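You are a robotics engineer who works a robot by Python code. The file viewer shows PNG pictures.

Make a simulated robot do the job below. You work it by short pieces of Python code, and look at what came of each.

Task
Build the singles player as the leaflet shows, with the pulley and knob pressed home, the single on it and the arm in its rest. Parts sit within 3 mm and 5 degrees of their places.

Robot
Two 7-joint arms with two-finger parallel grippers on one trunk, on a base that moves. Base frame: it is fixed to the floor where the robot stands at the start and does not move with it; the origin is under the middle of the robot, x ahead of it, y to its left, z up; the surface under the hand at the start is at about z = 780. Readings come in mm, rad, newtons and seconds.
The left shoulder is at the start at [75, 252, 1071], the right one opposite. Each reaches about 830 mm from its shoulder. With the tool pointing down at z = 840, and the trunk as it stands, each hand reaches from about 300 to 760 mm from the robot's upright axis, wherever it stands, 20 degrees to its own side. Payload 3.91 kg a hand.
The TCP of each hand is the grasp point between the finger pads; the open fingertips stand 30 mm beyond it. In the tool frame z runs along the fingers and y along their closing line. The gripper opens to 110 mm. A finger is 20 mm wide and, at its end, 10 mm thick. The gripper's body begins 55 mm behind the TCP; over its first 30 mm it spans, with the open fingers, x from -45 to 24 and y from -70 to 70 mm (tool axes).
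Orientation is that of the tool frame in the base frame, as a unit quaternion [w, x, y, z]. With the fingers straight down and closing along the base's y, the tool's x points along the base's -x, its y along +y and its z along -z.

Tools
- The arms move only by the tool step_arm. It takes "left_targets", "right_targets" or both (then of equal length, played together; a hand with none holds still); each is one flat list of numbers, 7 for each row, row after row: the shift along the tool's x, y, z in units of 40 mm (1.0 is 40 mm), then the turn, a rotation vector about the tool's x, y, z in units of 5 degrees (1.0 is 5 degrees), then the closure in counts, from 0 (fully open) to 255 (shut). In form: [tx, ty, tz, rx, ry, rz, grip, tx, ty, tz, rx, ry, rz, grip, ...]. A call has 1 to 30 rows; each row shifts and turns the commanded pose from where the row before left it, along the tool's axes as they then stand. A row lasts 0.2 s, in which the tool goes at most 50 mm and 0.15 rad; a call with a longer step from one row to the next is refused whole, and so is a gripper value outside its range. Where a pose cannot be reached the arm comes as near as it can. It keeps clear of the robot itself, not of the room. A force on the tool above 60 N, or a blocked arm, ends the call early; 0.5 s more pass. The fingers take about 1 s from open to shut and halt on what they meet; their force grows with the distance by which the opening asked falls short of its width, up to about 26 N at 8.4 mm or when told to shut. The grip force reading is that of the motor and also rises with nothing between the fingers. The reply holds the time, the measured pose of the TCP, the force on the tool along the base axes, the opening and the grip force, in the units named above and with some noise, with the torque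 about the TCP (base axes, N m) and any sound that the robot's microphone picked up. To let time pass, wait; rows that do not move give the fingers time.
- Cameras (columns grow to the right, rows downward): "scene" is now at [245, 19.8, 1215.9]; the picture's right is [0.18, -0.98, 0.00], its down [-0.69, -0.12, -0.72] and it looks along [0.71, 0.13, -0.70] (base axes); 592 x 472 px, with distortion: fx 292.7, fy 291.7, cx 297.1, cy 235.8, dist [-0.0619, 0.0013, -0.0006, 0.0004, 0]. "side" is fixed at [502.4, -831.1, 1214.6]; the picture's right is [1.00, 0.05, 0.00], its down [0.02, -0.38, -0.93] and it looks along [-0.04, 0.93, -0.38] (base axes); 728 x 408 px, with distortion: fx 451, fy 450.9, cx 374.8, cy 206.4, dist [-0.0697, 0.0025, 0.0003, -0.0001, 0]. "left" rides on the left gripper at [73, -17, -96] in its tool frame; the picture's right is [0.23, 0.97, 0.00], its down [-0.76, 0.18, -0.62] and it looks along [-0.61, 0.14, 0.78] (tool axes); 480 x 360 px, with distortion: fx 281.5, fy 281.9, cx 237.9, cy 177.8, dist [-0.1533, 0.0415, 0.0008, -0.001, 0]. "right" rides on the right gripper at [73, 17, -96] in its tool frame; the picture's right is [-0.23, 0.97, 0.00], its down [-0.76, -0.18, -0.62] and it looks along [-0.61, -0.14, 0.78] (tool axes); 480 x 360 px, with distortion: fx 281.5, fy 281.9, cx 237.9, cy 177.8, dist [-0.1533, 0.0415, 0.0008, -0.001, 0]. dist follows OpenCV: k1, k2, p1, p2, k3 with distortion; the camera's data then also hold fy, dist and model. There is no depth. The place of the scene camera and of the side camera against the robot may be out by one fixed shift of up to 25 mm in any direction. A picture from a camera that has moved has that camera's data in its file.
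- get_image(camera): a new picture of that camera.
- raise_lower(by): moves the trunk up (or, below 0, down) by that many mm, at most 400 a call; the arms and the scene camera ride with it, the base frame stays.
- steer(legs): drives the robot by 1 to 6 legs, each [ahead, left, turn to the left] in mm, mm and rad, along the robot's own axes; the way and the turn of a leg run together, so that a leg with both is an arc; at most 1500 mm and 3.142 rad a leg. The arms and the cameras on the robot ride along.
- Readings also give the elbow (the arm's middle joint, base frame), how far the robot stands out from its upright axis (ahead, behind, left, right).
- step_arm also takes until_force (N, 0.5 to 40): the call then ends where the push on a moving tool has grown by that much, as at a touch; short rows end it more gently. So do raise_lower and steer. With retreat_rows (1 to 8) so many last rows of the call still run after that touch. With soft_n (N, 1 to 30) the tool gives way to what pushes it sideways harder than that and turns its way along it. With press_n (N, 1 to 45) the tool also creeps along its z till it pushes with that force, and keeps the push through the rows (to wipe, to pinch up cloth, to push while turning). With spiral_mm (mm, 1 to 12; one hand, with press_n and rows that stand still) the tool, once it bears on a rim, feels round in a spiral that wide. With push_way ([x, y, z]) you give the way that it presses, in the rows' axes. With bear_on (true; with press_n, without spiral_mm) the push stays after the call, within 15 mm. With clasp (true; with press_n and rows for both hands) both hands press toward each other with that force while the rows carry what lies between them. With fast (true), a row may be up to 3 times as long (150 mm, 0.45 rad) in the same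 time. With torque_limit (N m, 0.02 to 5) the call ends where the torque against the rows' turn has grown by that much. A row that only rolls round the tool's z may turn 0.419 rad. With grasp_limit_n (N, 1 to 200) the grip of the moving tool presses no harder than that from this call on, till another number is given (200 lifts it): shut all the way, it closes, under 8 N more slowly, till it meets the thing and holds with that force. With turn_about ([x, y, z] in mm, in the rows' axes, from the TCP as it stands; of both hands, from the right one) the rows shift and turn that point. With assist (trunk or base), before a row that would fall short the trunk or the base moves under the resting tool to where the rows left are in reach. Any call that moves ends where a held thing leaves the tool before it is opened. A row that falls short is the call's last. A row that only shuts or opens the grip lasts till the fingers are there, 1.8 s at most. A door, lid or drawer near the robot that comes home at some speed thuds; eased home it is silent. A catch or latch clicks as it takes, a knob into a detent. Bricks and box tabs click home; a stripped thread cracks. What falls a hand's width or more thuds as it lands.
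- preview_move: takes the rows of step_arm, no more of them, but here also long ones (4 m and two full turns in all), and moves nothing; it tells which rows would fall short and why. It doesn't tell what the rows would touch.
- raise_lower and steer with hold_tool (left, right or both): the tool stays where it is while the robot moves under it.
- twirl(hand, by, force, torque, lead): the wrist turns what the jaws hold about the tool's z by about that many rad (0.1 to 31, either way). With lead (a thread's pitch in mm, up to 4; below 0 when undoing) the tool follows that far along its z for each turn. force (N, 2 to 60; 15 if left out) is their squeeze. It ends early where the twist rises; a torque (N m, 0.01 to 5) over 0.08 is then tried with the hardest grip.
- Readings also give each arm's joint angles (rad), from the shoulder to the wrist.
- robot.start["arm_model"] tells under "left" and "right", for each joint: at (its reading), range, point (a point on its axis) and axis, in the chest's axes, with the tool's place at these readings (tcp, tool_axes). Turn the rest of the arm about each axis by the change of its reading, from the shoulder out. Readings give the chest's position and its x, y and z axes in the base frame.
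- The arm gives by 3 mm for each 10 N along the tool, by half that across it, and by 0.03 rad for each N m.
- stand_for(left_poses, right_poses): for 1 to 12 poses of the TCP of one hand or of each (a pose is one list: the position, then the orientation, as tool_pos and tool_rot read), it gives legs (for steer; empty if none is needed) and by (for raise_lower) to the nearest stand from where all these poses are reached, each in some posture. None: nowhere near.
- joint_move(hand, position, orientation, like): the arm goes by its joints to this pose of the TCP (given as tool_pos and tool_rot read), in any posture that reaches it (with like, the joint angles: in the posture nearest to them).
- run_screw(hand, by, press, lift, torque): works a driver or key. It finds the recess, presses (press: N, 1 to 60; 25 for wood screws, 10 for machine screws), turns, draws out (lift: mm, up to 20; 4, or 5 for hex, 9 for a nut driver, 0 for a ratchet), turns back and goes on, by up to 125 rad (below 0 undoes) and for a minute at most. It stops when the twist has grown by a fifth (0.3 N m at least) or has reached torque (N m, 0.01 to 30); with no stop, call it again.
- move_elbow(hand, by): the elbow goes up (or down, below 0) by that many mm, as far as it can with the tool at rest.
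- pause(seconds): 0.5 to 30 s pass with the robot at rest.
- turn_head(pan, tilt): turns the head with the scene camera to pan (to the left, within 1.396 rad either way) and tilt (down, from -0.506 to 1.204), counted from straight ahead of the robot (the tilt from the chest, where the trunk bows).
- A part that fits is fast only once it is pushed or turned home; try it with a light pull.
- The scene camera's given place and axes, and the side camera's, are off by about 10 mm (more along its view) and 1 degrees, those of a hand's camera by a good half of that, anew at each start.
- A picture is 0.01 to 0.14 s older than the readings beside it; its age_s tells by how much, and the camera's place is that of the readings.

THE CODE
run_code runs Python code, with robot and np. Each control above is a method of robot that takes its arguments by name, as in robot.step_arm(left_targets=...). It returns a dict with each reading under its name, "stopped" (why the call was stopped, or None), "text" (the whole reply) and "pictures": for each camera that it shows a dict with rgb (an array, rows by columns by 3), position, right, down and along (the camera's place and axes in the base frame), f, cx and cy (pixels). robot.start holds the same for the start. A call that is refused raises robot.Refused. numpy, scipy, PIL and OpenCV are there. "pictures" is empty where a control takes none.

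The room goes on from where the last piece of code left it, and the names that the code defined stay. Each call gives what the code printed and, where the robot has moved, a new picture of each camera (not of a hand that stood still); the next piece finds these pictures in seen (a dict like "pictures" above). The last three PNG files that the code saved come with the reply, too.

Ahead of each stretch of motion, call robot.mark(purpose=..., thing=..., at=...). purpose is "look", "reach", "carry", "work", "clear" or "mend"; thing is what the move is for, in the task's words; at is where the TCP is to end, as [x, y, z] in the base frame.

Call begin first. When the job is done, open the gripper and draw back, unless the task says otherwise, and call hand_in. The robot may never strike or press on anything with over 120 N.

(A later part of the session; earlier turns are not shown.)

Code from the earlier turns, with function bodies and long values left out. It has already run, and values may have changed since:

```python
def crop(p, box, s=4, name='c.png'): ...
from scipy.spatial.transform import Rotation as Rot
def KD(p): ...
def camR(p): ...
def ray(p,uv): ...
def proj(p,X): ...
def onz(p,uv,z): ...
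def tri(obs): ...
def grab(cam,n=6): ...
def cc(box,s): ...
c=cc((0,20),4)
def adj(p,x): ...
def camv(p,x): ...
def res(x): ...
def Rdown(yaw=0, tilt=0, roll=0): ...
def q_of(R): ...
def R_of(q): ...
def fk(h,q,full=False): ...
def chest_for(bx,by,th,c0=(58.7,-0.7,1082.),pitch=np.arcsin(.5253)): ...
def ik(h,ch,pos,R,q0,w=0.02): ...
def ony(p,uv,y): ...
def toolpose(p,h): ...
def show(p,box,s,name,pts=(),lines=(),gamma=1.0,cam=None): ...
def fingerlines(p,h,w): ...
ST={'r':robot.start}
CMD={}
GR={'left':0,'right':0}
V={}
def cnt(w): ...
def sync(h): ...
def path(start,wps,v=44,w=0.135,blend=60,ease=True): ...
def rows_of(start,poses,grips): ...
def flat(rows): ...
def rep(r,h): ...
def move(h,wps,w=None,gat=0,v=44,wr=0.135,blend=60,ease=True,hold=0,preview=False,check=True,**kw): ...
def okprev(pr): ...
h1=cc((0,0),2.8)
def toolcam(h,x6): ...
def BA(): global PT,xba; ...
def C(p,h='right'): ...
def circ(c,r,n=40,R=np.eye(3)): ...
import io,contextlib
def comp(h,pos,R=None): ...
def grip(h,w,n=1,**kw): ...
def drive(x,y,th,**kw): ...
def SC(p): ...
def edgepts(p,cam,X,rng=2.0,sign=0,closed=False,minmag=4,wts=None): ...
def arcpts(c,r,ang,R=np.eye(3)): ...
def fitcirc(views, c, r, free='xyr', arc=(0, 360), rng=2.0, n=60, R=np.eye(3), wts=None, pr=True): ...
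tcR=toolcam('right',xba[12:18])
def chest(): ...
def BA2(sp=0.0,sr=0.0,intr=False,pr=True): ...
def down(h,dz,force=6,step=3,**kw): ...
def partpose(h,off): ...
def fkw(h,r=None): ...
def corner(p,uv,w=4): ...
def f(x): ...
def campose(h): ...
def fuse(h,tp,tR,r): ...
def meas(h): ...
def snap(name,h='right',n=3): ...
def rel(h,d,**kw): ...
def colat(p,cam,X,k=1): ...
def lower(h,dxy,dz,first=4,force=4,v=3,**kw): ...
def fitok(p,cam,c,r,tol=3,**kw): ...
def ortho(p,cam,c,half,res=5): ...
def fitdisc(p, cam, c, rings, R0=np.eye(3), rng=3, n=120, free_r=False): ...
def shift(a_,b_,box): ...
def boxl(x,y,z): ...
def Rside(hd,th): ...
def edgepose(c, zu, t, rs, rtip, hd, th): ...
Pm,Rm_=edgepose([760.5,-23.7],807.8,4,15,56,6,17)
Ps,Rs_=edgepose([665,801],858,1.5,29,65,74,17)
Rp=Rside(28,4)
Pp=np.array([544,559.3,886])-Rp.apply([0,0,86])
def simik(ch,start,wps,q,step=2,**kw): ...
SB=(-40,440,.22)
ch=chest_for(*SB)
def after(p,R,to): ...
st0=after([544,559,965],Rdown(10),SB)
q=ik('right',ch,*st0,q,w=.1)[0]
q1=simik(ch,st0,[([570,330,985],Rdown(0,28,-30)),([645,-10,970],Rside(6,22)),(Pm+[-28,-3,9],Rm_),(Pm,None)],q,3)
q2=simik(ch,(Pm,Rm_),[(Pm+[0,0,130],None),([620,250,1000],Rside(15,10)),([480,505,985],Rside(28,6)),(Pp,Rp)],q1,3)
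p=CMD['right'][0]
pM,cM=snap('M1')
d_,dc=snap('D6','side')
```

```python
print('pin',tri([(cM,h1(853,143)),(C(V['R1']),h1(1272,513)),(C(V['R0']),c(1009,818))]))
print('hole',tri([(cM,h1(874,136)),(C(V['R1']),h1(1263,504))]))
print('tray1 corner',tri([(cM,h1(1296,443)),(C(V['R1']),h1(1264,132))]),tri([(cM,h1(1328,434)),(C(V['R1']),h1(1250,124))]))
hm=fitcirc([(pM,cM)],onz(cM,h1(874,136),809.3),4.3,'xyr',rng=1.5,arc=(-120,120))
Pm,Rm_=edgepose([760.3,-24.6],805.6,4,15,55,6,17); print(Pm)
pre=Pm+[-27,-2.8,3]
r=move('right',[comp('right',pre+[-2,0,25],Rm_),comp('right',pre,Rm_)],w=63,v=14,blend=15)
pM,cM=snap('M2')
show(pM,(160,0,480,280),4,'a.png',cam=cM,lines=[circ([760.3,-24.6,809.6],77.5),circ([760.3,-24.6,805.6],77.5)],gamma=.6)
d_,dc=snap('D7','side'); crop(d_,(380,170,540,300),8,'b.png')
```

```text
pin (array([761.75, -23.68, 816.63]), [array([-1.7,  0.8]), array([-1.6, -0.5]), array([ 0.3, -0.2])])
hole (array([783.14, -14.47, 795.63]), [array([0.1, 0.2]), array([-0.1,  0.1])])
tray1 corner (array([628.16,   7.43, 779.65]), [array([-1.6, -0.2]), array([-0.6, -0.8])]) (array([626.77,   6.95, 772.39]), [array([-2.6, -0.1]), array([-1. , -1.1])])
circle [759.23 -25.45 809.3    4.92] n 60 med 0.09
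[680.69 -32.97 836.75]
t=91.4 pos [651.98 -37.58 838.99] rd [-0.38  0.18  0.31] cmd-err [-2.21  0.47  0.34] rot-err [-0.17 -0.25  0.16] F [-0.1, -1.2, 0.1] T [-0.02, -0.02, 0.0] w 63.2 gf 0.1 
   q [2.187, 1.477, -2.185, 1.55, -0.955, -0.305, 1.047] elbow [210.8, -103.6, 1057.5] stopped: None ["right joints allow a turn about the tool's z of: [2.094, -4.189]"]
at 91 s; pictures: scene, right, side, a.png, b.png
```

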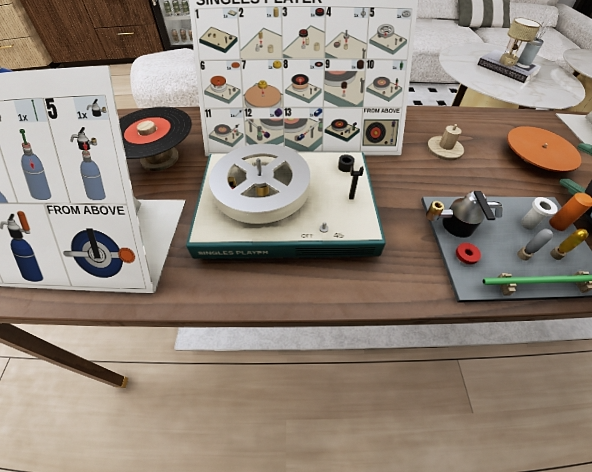

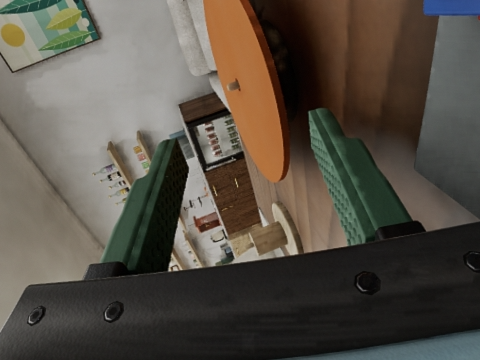

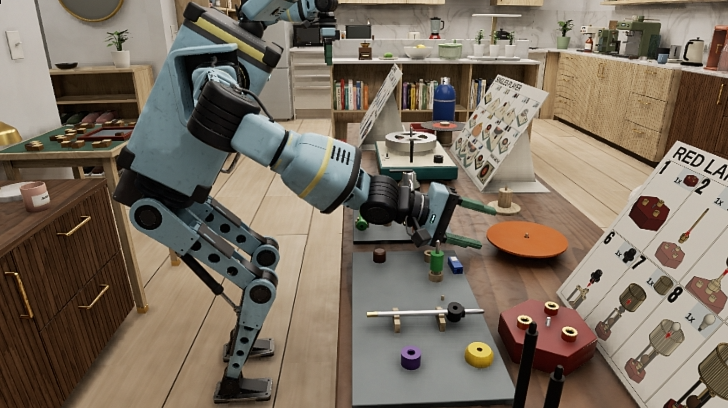

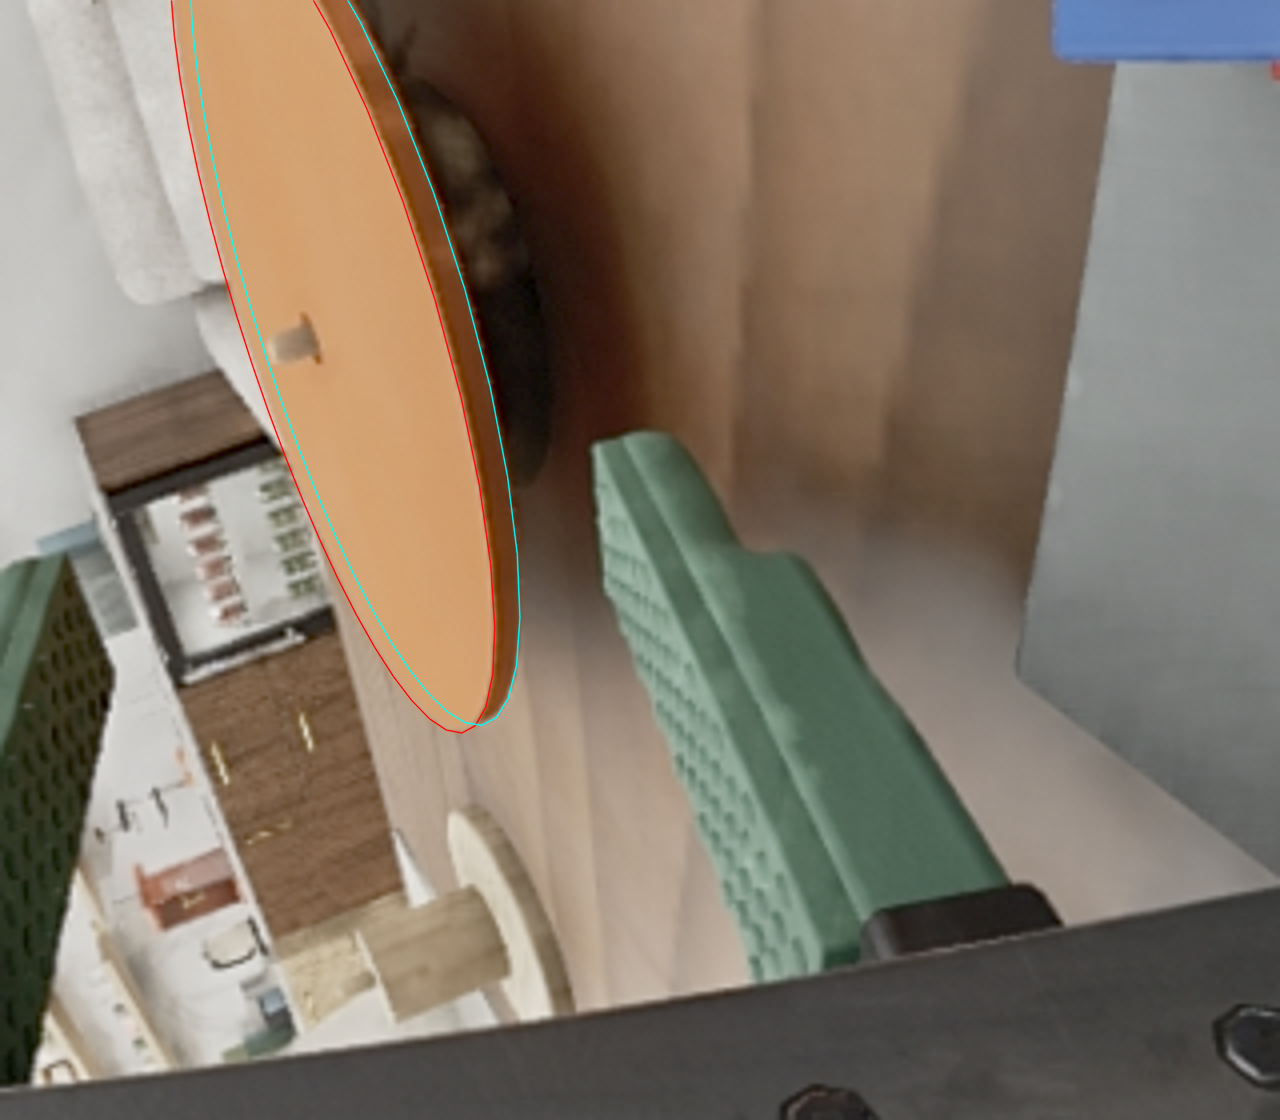

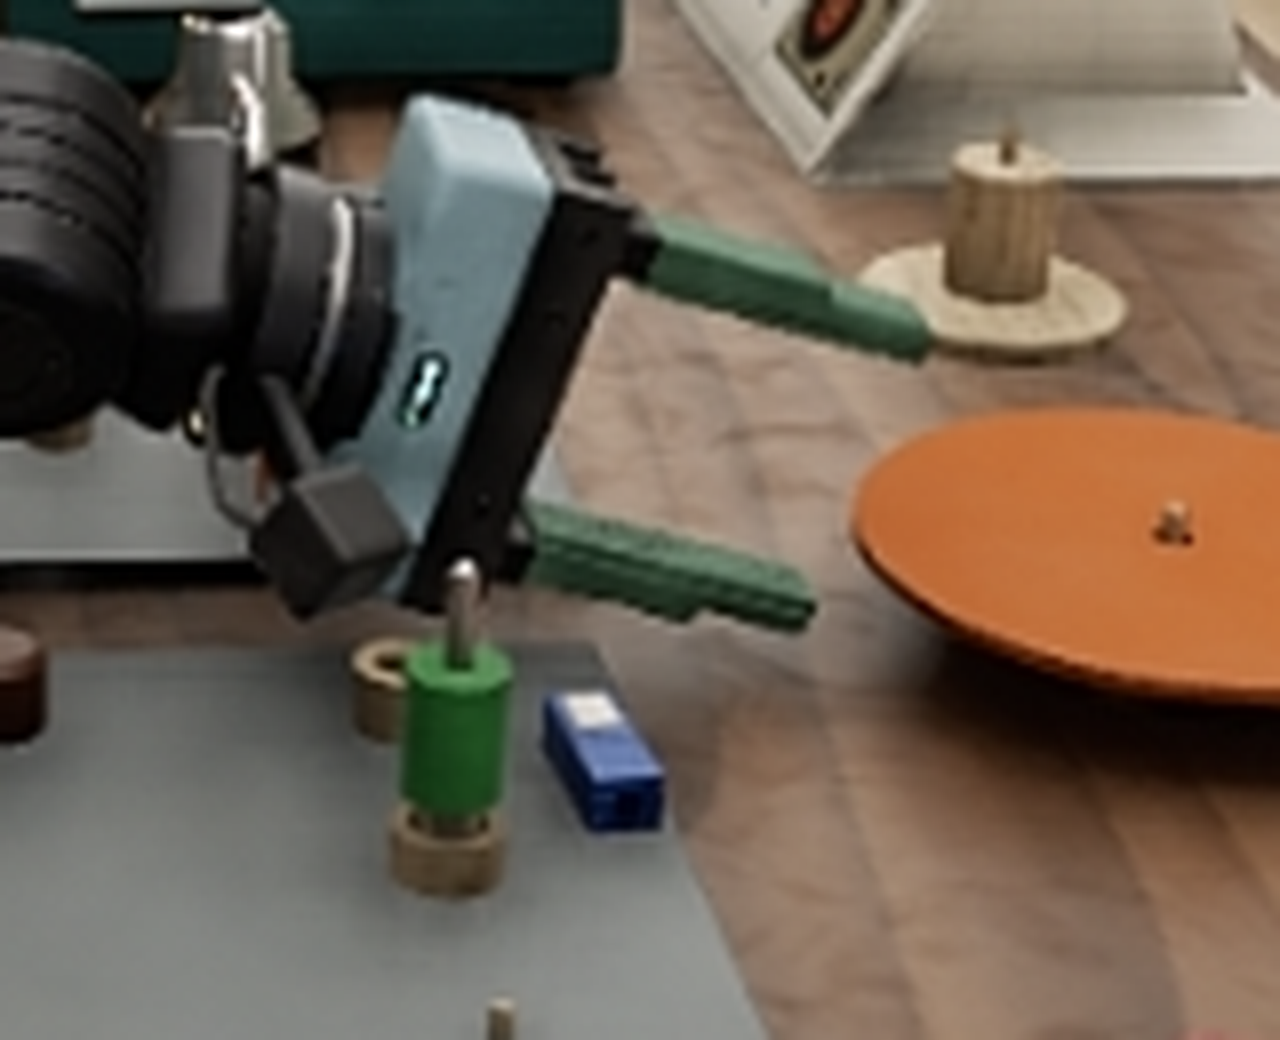

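```python
r=move('right',[comp('right',Pm+[0,0,.5],Rm_)],v=5,ease=False,until_force=5)
pM,cM=snap('M3')
with contextlib.redirect_stdout(io.StringIO()) as so: mc,mR=fitdisc(pM,cM,[760.3,-24.6,809.6],[(77.5,0)])
print(so.getvalue())
if not r['stopped'] and np.linalg.norm(mc-[760.3,-24.6,809.6])<5:
    rows=[[0,0,0,0,0,0,cnt(w_)] for w_ in (54,44,34,24,15,8,0,0)]
    r=robot.step_arm(right_targets=flat(rows)); GR['right']=255; rep(r,'right')
pM,cM=snap('M4')
show(pM,(160,0,480,280),4,'a.png',gamma=.6)
d_,dc=snap('D8','side'); crop(d_,(400,170,590,300),7,'b.png')
```

```text
t=93.0 pos [680.44 -33.71 837.16] rd [0.06 0.11 1.24] cmd-err [-2.47 -0.28  0.25] rot-err [-0.25  0.13 -0.21] F [1.4, 0.2, 0.4] T [-0.01, -0.02, 0.0] w 63.2 gf 0.1 
   q [2.157, 1.386, -2.166, 1.449, -0.944, -0.293, 1.094] elbow [237.7, -85.0, 1054.5] stopped: None ["right joints allow a turn about the tool's z of: [6.283, -4.189]"]
disc [760.56 -25.13 808.66] tilt [0.12 0.13] n 91 med 0.1

t=96.1 pos [680.69 -33.1  837.18] rd [-0.29 -0.5   1.02] cmd-err [-2.22  0.34  0.27] rot-err [-0.12 -0.64  0.14] F [0.5, -0.2, 1.5] T [0.0, -0.25, -0.06] w 3.2 gf 25.5 
   q [2.129, 1.384, -2.143, 1.442, -1.004, -0.304, 1.15] elbow [239.4, -89.0, 1055.7] stopped: None ["right joints allow a turn about the tool's z of: [6.283, -4.189]"]
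at 96 s; pictures: scene, right, side, a.png, b.png
```

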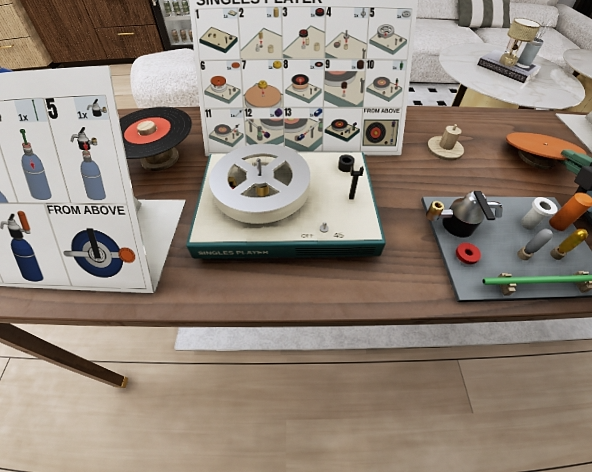

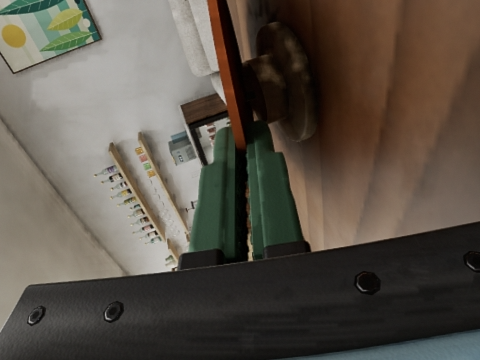

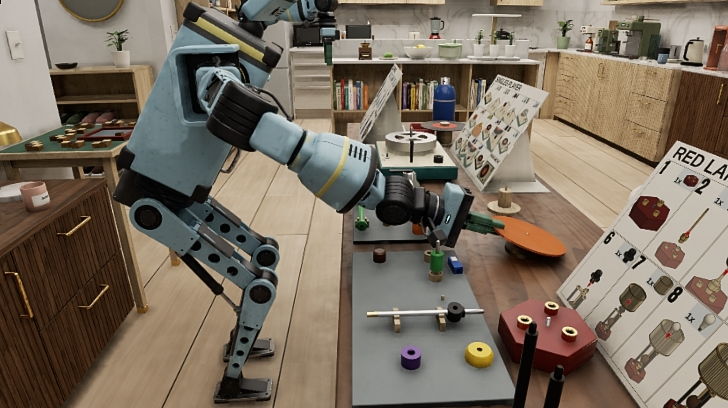

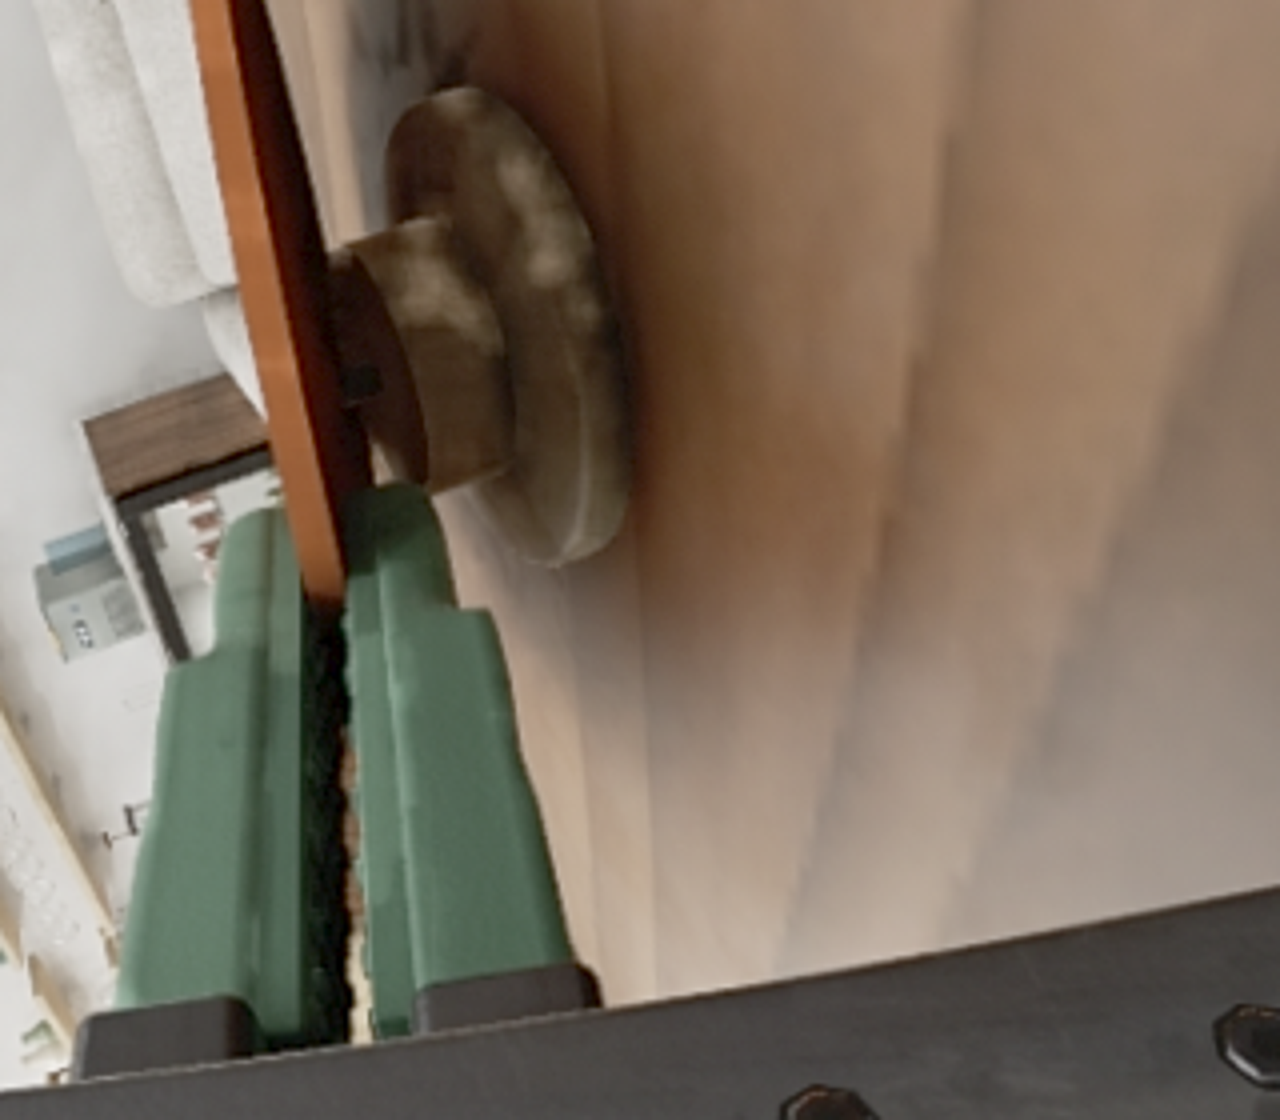

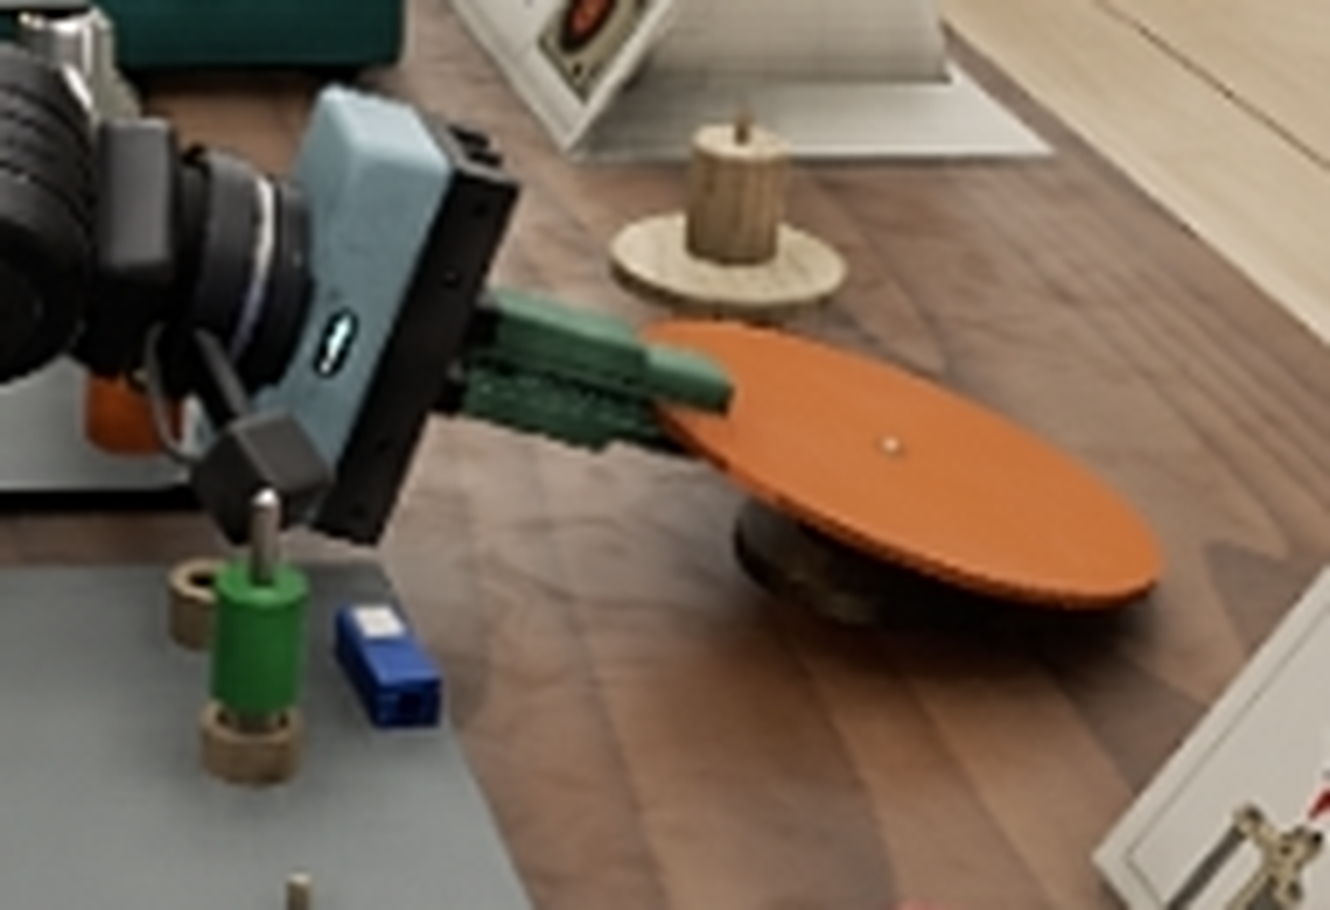

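```python
tp,tR=pM['tool']; offM=tR.inv().apply(np.array([760.5,-24.8,813])-tp); print(offM); offM[1]=0
Rp=Rside(28,4); Ph=np.array([544,559.3,915])-Rp.apply(offM)
robot.mark(purpose='carry',thing='mat',at=[float(v) for v in Ph-[0,0,29]])
p=CMD['right'][0]
r=move('right',[(p+[0,0,130],None),([605,250,1000],Rside(15,10)),([478,505,985],Rside(28,5)),(Ph,Rp)],blend=[60,100,35],v=38)
pM,cM=snap('M5'); s,sc=snap('S11','scene',6)
tp,tR=pM['tool']; Rmat=tR.as_matrix()@np.array([[1,0,0],[0,0,-1],[0,1,0.]])
mc=tp+tR.apply(offM); print(mc)
show(pM,(180,0,440,260),4.5,'a.png',cam=cM,lines=[circ([544,559.3,866.8],80.3),circ(mc+[0,0,-2],4.8,R=Rmat),[[544,559.3,866.8],[544,559.3,897.5]]],gamma=.6)
show(s,(180,95,380,255),6,'b.png',cam=sc,lines=[circ([544,559.3,866.8],80.3),circ(mc+[0,0,2],77.5,R=Rmat)])
```

```text
[ 0.07  0.23 83.81]
t=101.7 pos [467.68 520.44 919.9 ] rd [0.32 0.06 0.3 ] cmd-err [-2.47  0.33 -0.95] rot-err [-0.13  0.15  0.02] F [0.1, 0.0, 0.0] T [0.02, 0.01, 0.0] w 3.1 gf 25.9 
   q [2.08, 0.424, -2.005, 2.224, -0.244, -1.566, 0.328] elbow [414.1, 167.3, 1040.3] stopped: None ["right joints allow a turn about the tool's z of: [4.363, -4.014]"]
[541.5  559.65 913.78]
at 102 s; pictures: scene, right, side, a.png, b.png
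```

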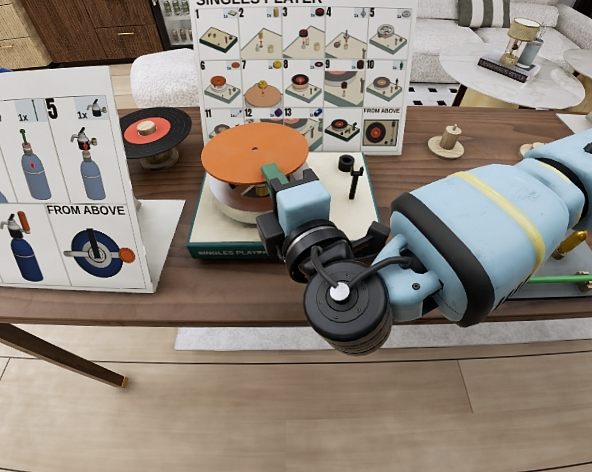

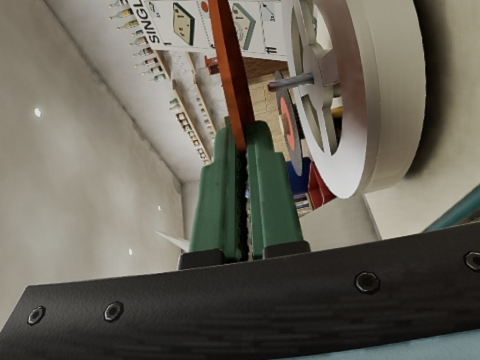

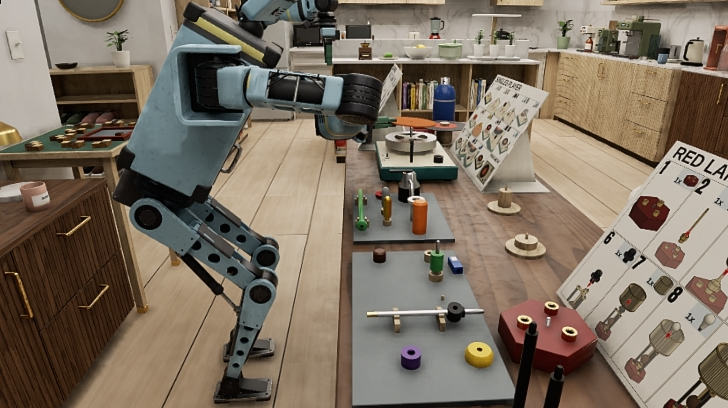

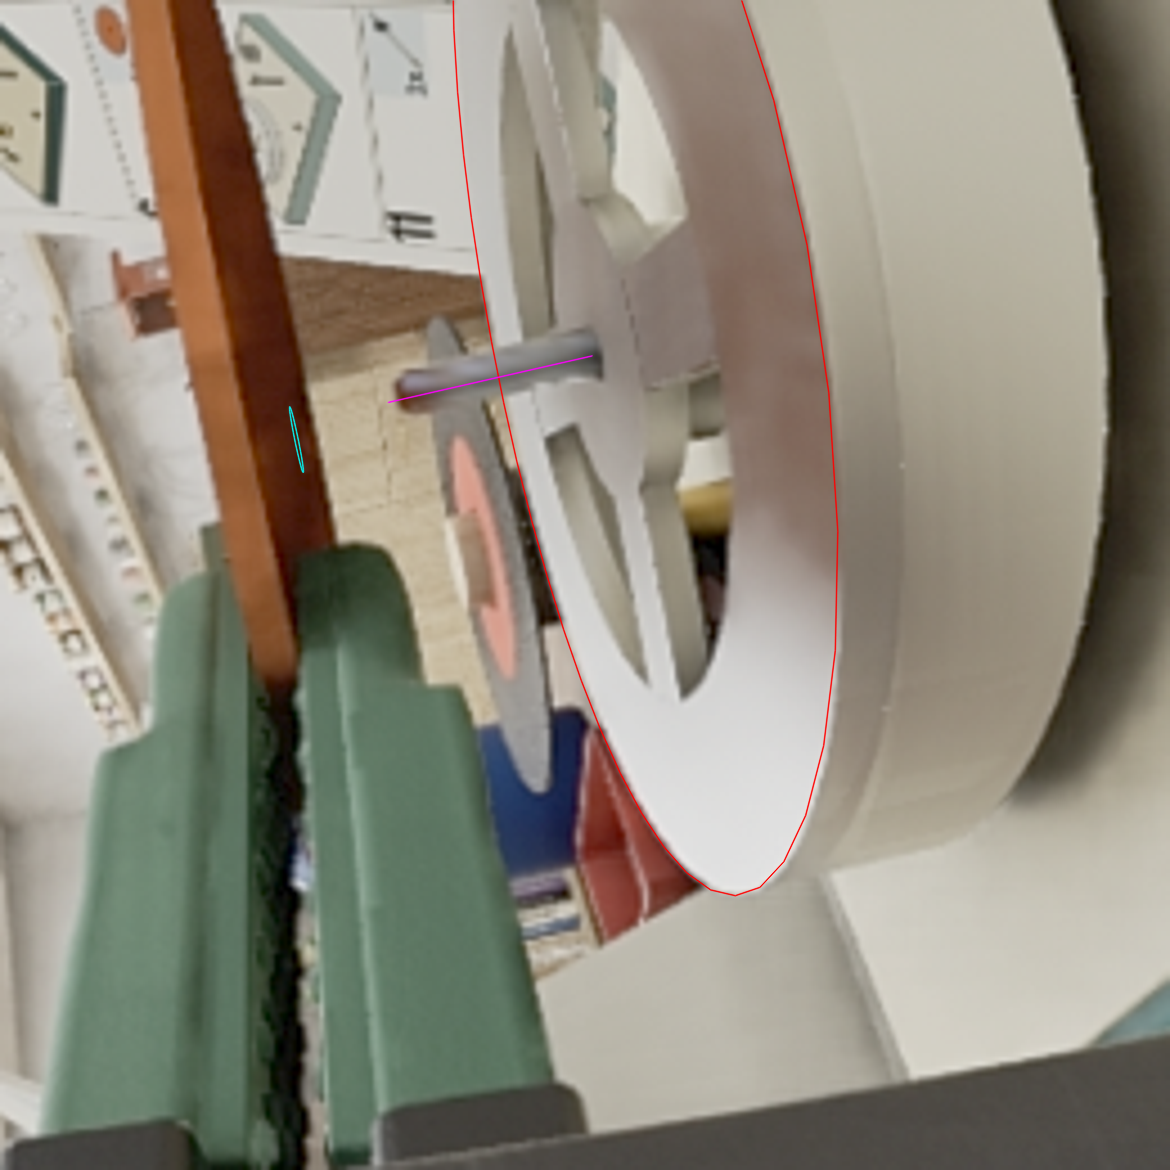

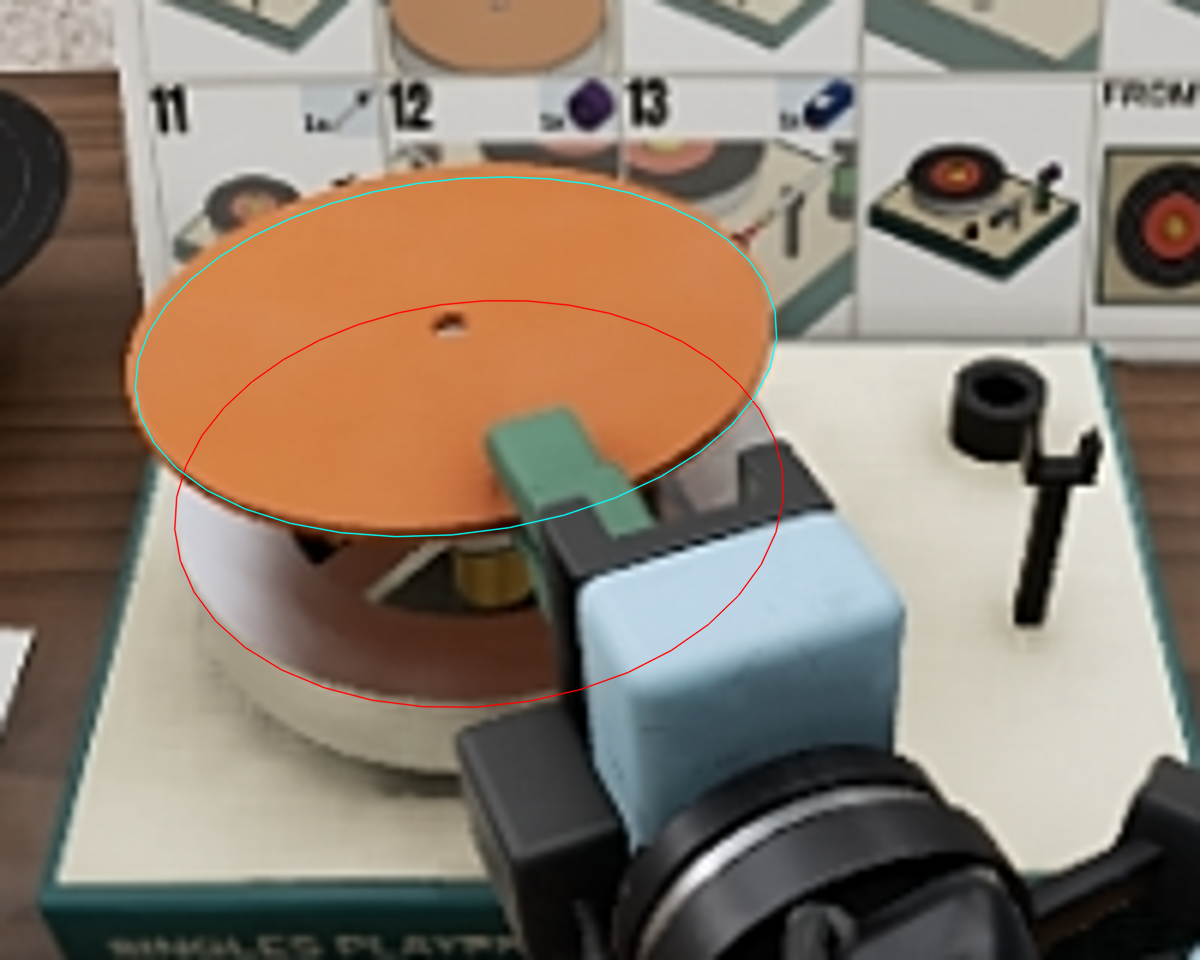

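```python
pf=fitcirc([(pM,cM)],[544,559.3,866.8],80.3,'xyz',n=200)
t5=cc((180,0),4.5)
dr=ray(cM,t5(397,390)); o=cM['position']; tipM=o+dr*((pf[:2]-o[:2])@dr[:2])/(dr[:2]@dr[:2]); print('tip',tipM)
dr=ray(cM,t5(594,352)); print('base',o+dr*((pf[:2]-o[:2])@dr[:2])/(dr[:2]@dr[:2]))
ps=fitcirc([(s,sc)],[544,559.3,866.8],80.3,'xy',arc=(-110,5),n=100)
ps2=fitcirc([(s,sc)],[544,559.3,841],80.3,'xy',arc=(-70,0),n=100)
hs=onz(sc,cc((180,95),6)(450,324),915.8); print('hole by scene',hs, 'finger',proj(sc,tp+tR.apply([0,-11,30])),cc((180,95),6)(527,414))
Rt=np.array([[1,0,0],[0,0,-1],[0,1,0.]])
for yy in (-2,2): fitcirc([(pM,tcR)],[0,yy,83.8],77.5,'xz',arc=(-25,25),R=Rt,n=80)
im=pM['rgb'][60:130,225:285].astype(float); im=np.clip((im-im[30:45,15:22].mean((0,1)))*8+128,0,255).astype(np.uint8); crop(im,(0,0,60,70),12,'a.png')
show(V['M4'],(225,60,285,130),12,'b.png',cam=tcR,lines=[circ([0,2,83.8],4.8,R=Rt)],gamma=.4)
```

```text
circle [544.36 560.57 865.87  80.3 ] n 137 med 0.1
tip [545.81 559.34 895.68]
base [545.09 559.96 866.09]
circle [545.62 559.33 866.8   80.3 ] n 92 med 0.1
circle [545.26 558.62 841.    80.3 ] n 89 med 0.1
hole by scene [545.24 561.95 915.8 ] finger [266.7 164.6] [267.33 163.5 ]
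circle [-1.74 -2.   84.21 77.5 ] n 66 med 0.17
circle [-1.72  2.   84.25 77.5 ] n 71 med 0.1
at 102 s; pictures: a.png, b.png
```

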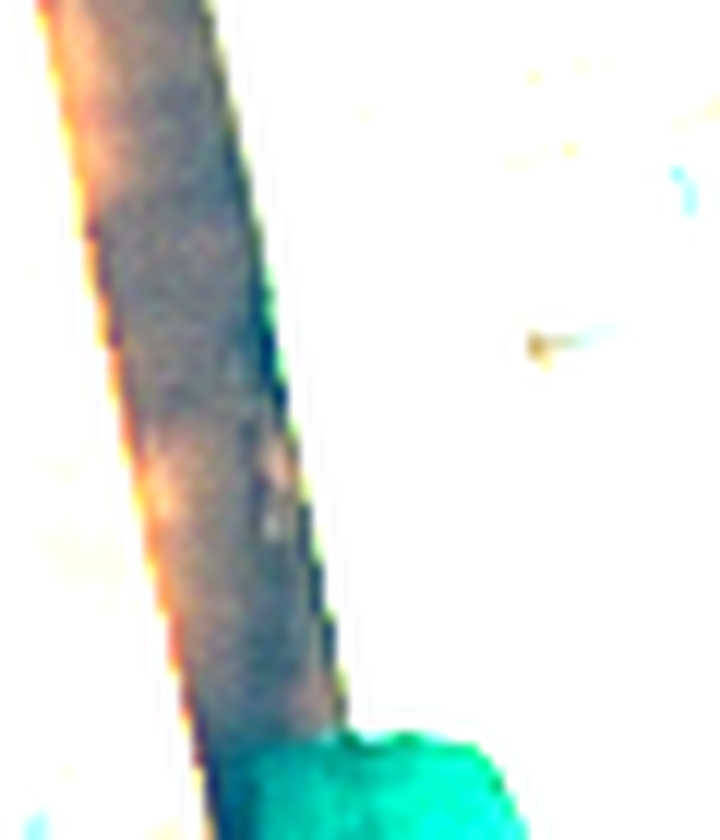

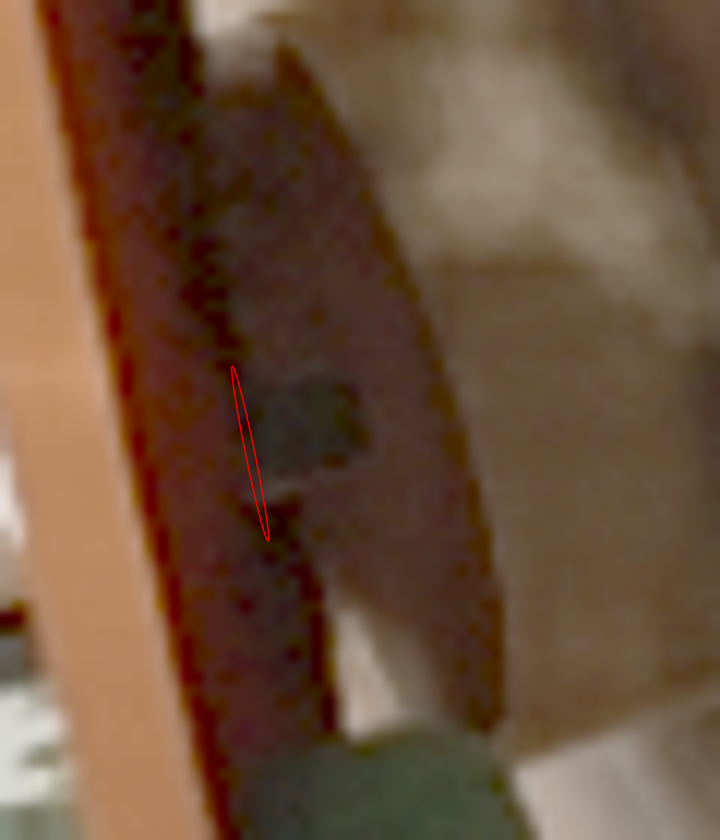

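```python
offM=np.array([-1.2,0,84.2])
r=lower('right',[3.7,-2.1],30,first=6,force=3.5,v=3)
pM,cM=snap('M6'); s,sc=snap('S12','scene',4); print(partpose('right',offM))
show(pM,(180,0,440,260),4,'a.png',gamma=.6); show(s,(180,95,340,235),7,'b.png')
```

```text
t=104.0 pos [471.48 517.22 903.53] rd [-0.88  0.18  0.67] cmd-err [-2.38 -0.79 12.68] rot-err [-0.1   0.05 -0.02] F [0.7, 0.2, -0.3] T [-0.03, 0.03, 0.05] w 3.1 gf 25.9 
   q [2.044, 0.433, -2.025, 2.196, -0.295, -1.548, 0.342] elbow [413.7, 163.6, 1030.7] stopped: stopped in row 9 (right hand): the force on the tool changed by as much as was asked; the commanded pose now lies on the row's line, as far along as the tool got ["right joints allow a turn about the tool's z of: [4.363, -4.014]", "stopped in row 9 (right hand): the force on the tool changed by as much as was asked; the commanded pose now lies on the row's line, as far along as the tool got"]
[545.08 557.68 897.51]
at 104 s; pictures: scene, right, side, a.png, b.png
```

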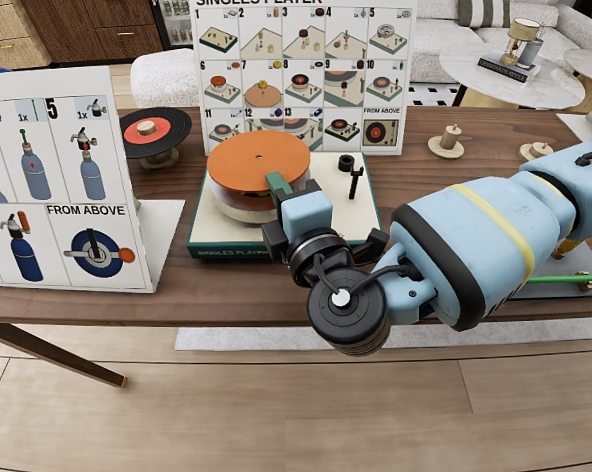

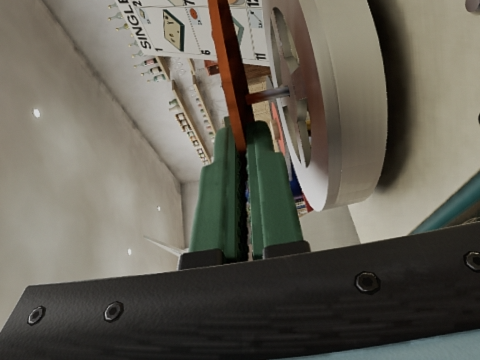

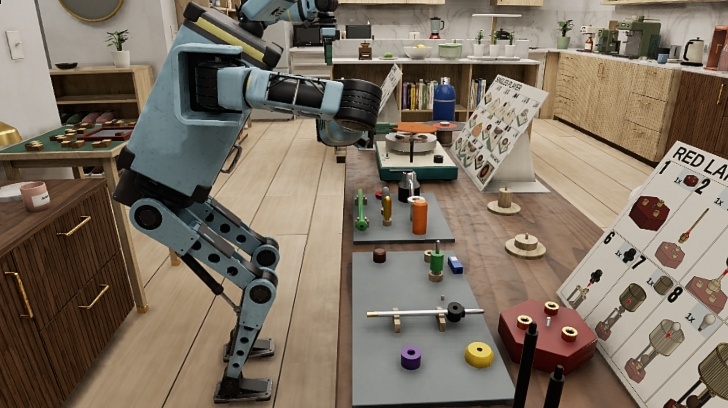

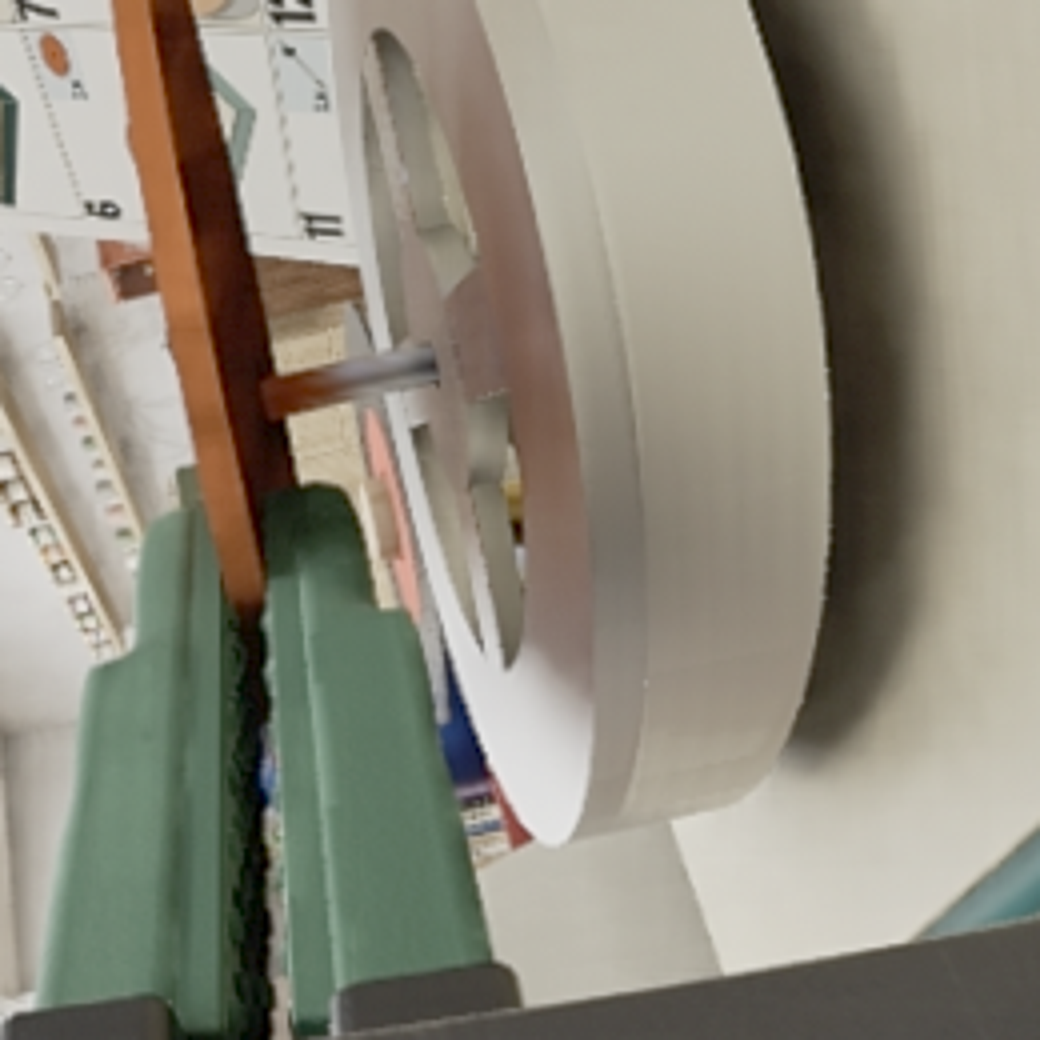

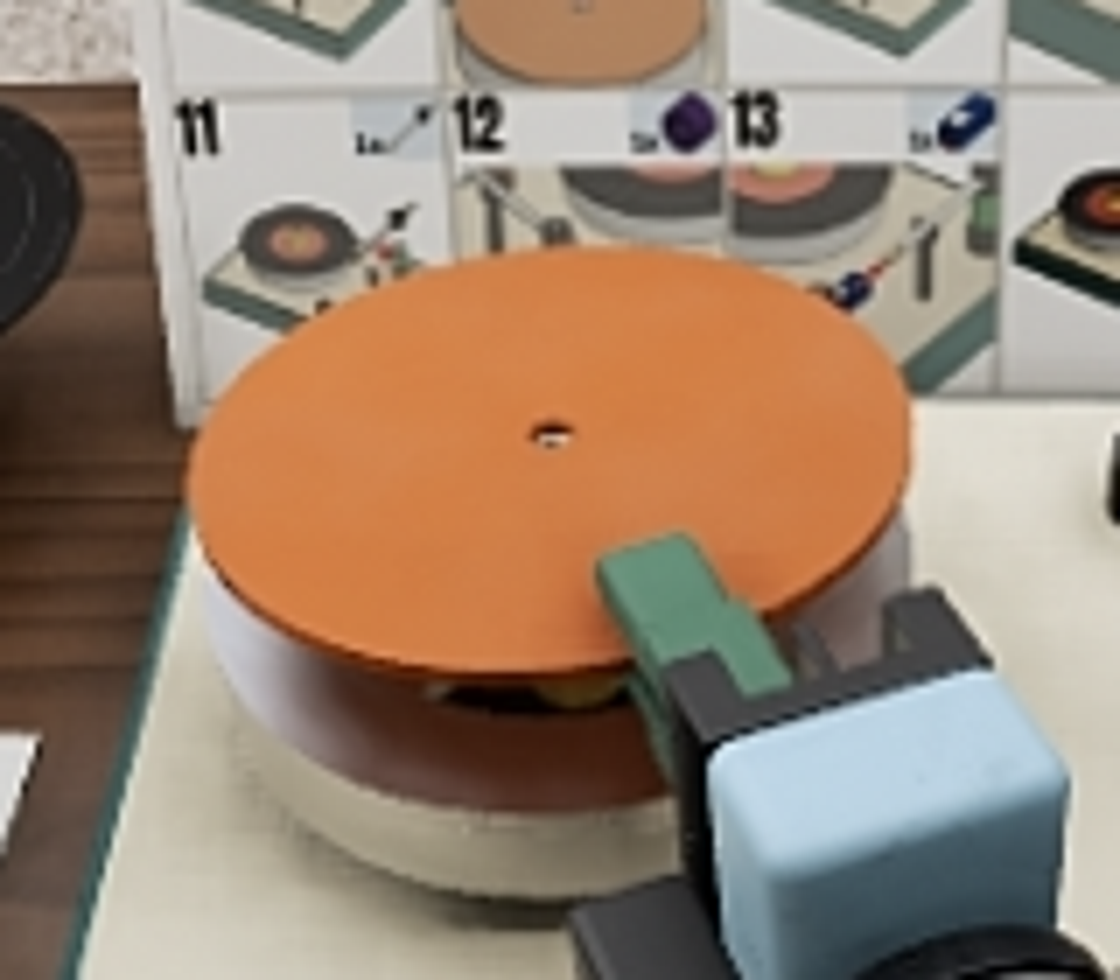

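```python
pf=fitcirc([(pM,cM)],[544.4,560.3,866],80.3,'xyz',n=200)
t6=cc((180,0),4); o=cM['position']
for uv in ((272,398),(435,364)):
    dr=ray(cM,t6(*uv)); print(o+dr*((pf[:2]-o[:2])@dr[:2])/(dr[:2]@dr[:2]))
for yy in (-2,2): fitcirc([(pM,tcR)],[-1.2,yy,84.2],77.5,'xz',arc=(-25,25),R=Rt,n=80)
tp,tR=pM['tool']; Rmat=tR.as_matrix()@Rt
ps=fitcirc([(s,sc)],[544,559.3,841],80.3,'xy',arc=(-70,5),n=100)
ms=fitcirc([(s,sc)],[546,559,899.5],77.5,'xyr',arc=(60,300),R=np.linalg.svd(Rmat)[0]@np.linalg.svd(Rmat)[2],n=100,rng=3)
s,sc=snap('S12','scene',12); crop(s,(249,149,269,165),50,'a.png')
d_,dc=snap('D9','side',10); crop(d_,(378,115,446,160),16,'b.png')
```

```text
circle [544.77 565.12 866.33  80.3 ] n 113 med 0.2
[548.19 562.38 894.29]
[547.67 562.81 866.09]
circle [-2.12 -2.   83.98 77.5 ] n 64 med 0.21
circle [-0.97  2.   84.92 77.5 ] n 70 med 0.1
circle [546.24 559.46 841.    80.3 ] n 99 med 0.1
circle [549.16 558.96 899.5   78.36] n 93 med 0.18
at 104 s; pictures: a.png, b.png
```

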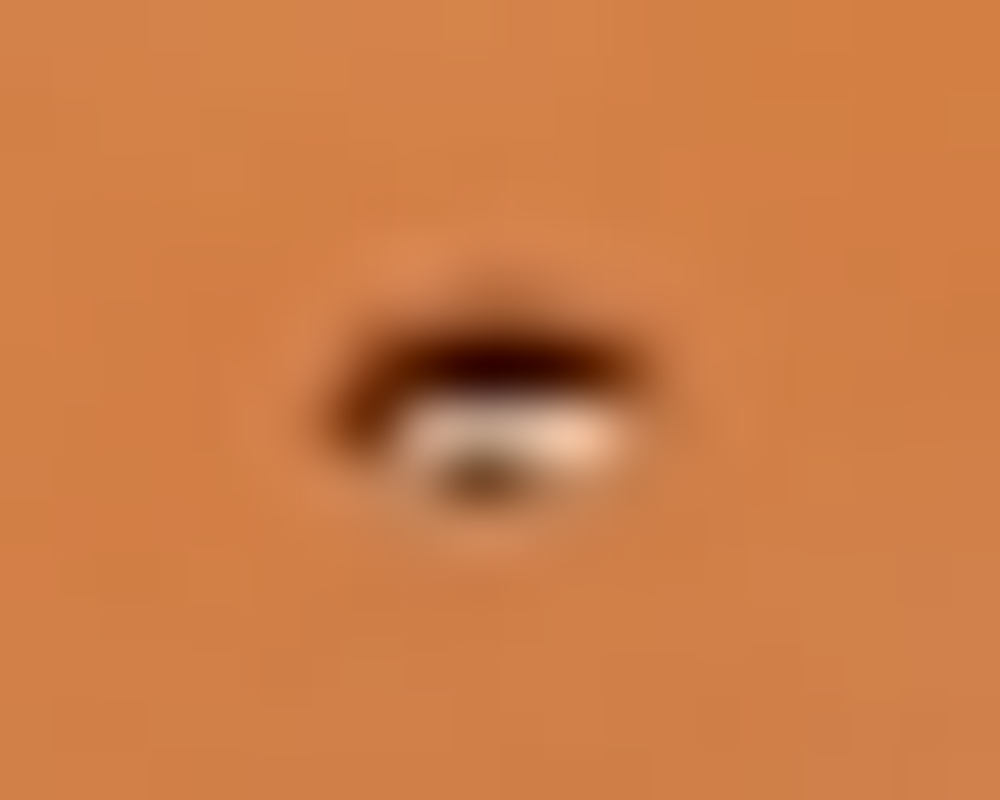

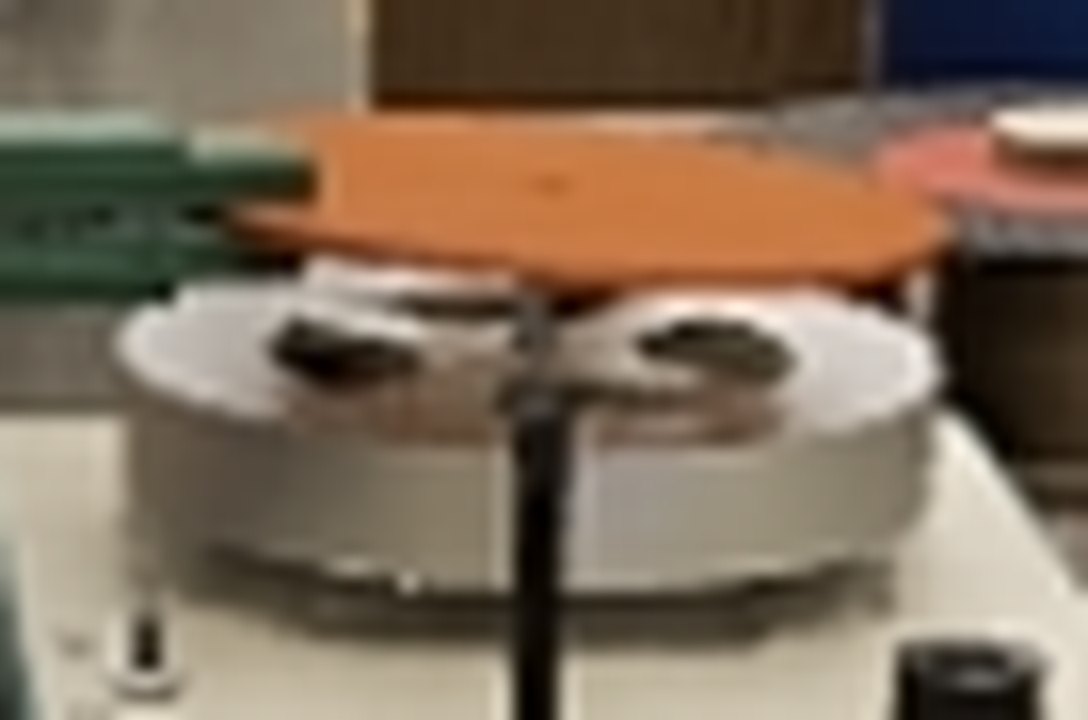

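```python
r=lower('right',[-1.8,-0.4],14.5,first=0.3,force=5,v=2)
pM,cM=snap('M7'); s,sc=snap('S13','scene',4); print(partpose('right',offM))
show(pM,(180,0,440,260),4,'a.png',gamma=.6); show(s,(180,95,340,235),7,'b.png')
```

```text
t=106.9 pos [470.22 517.06 888.42] rd [-0.72 -0.76 -0.02] cmd-err [ 0.55  0.24 -0.61] rot-err [ 0.02 -0.04 -0.02] F [0.0, -0.1, -0.2] T [-0.01, 0.04, 0.05] w 3.1 gf 26.2 
   q [2.009, 0.426, -2.04, 2.173, -0.333, -1.55, 0.353] elbow [414.9, 164.6, 1016.1] stopped: None ["right joints allow a turn about the tool's z of: [4.363, -4.014]"]
[543.85 557.5  882.48]
at 107 s; pictures: scene, right, side, a.png, b.png
```

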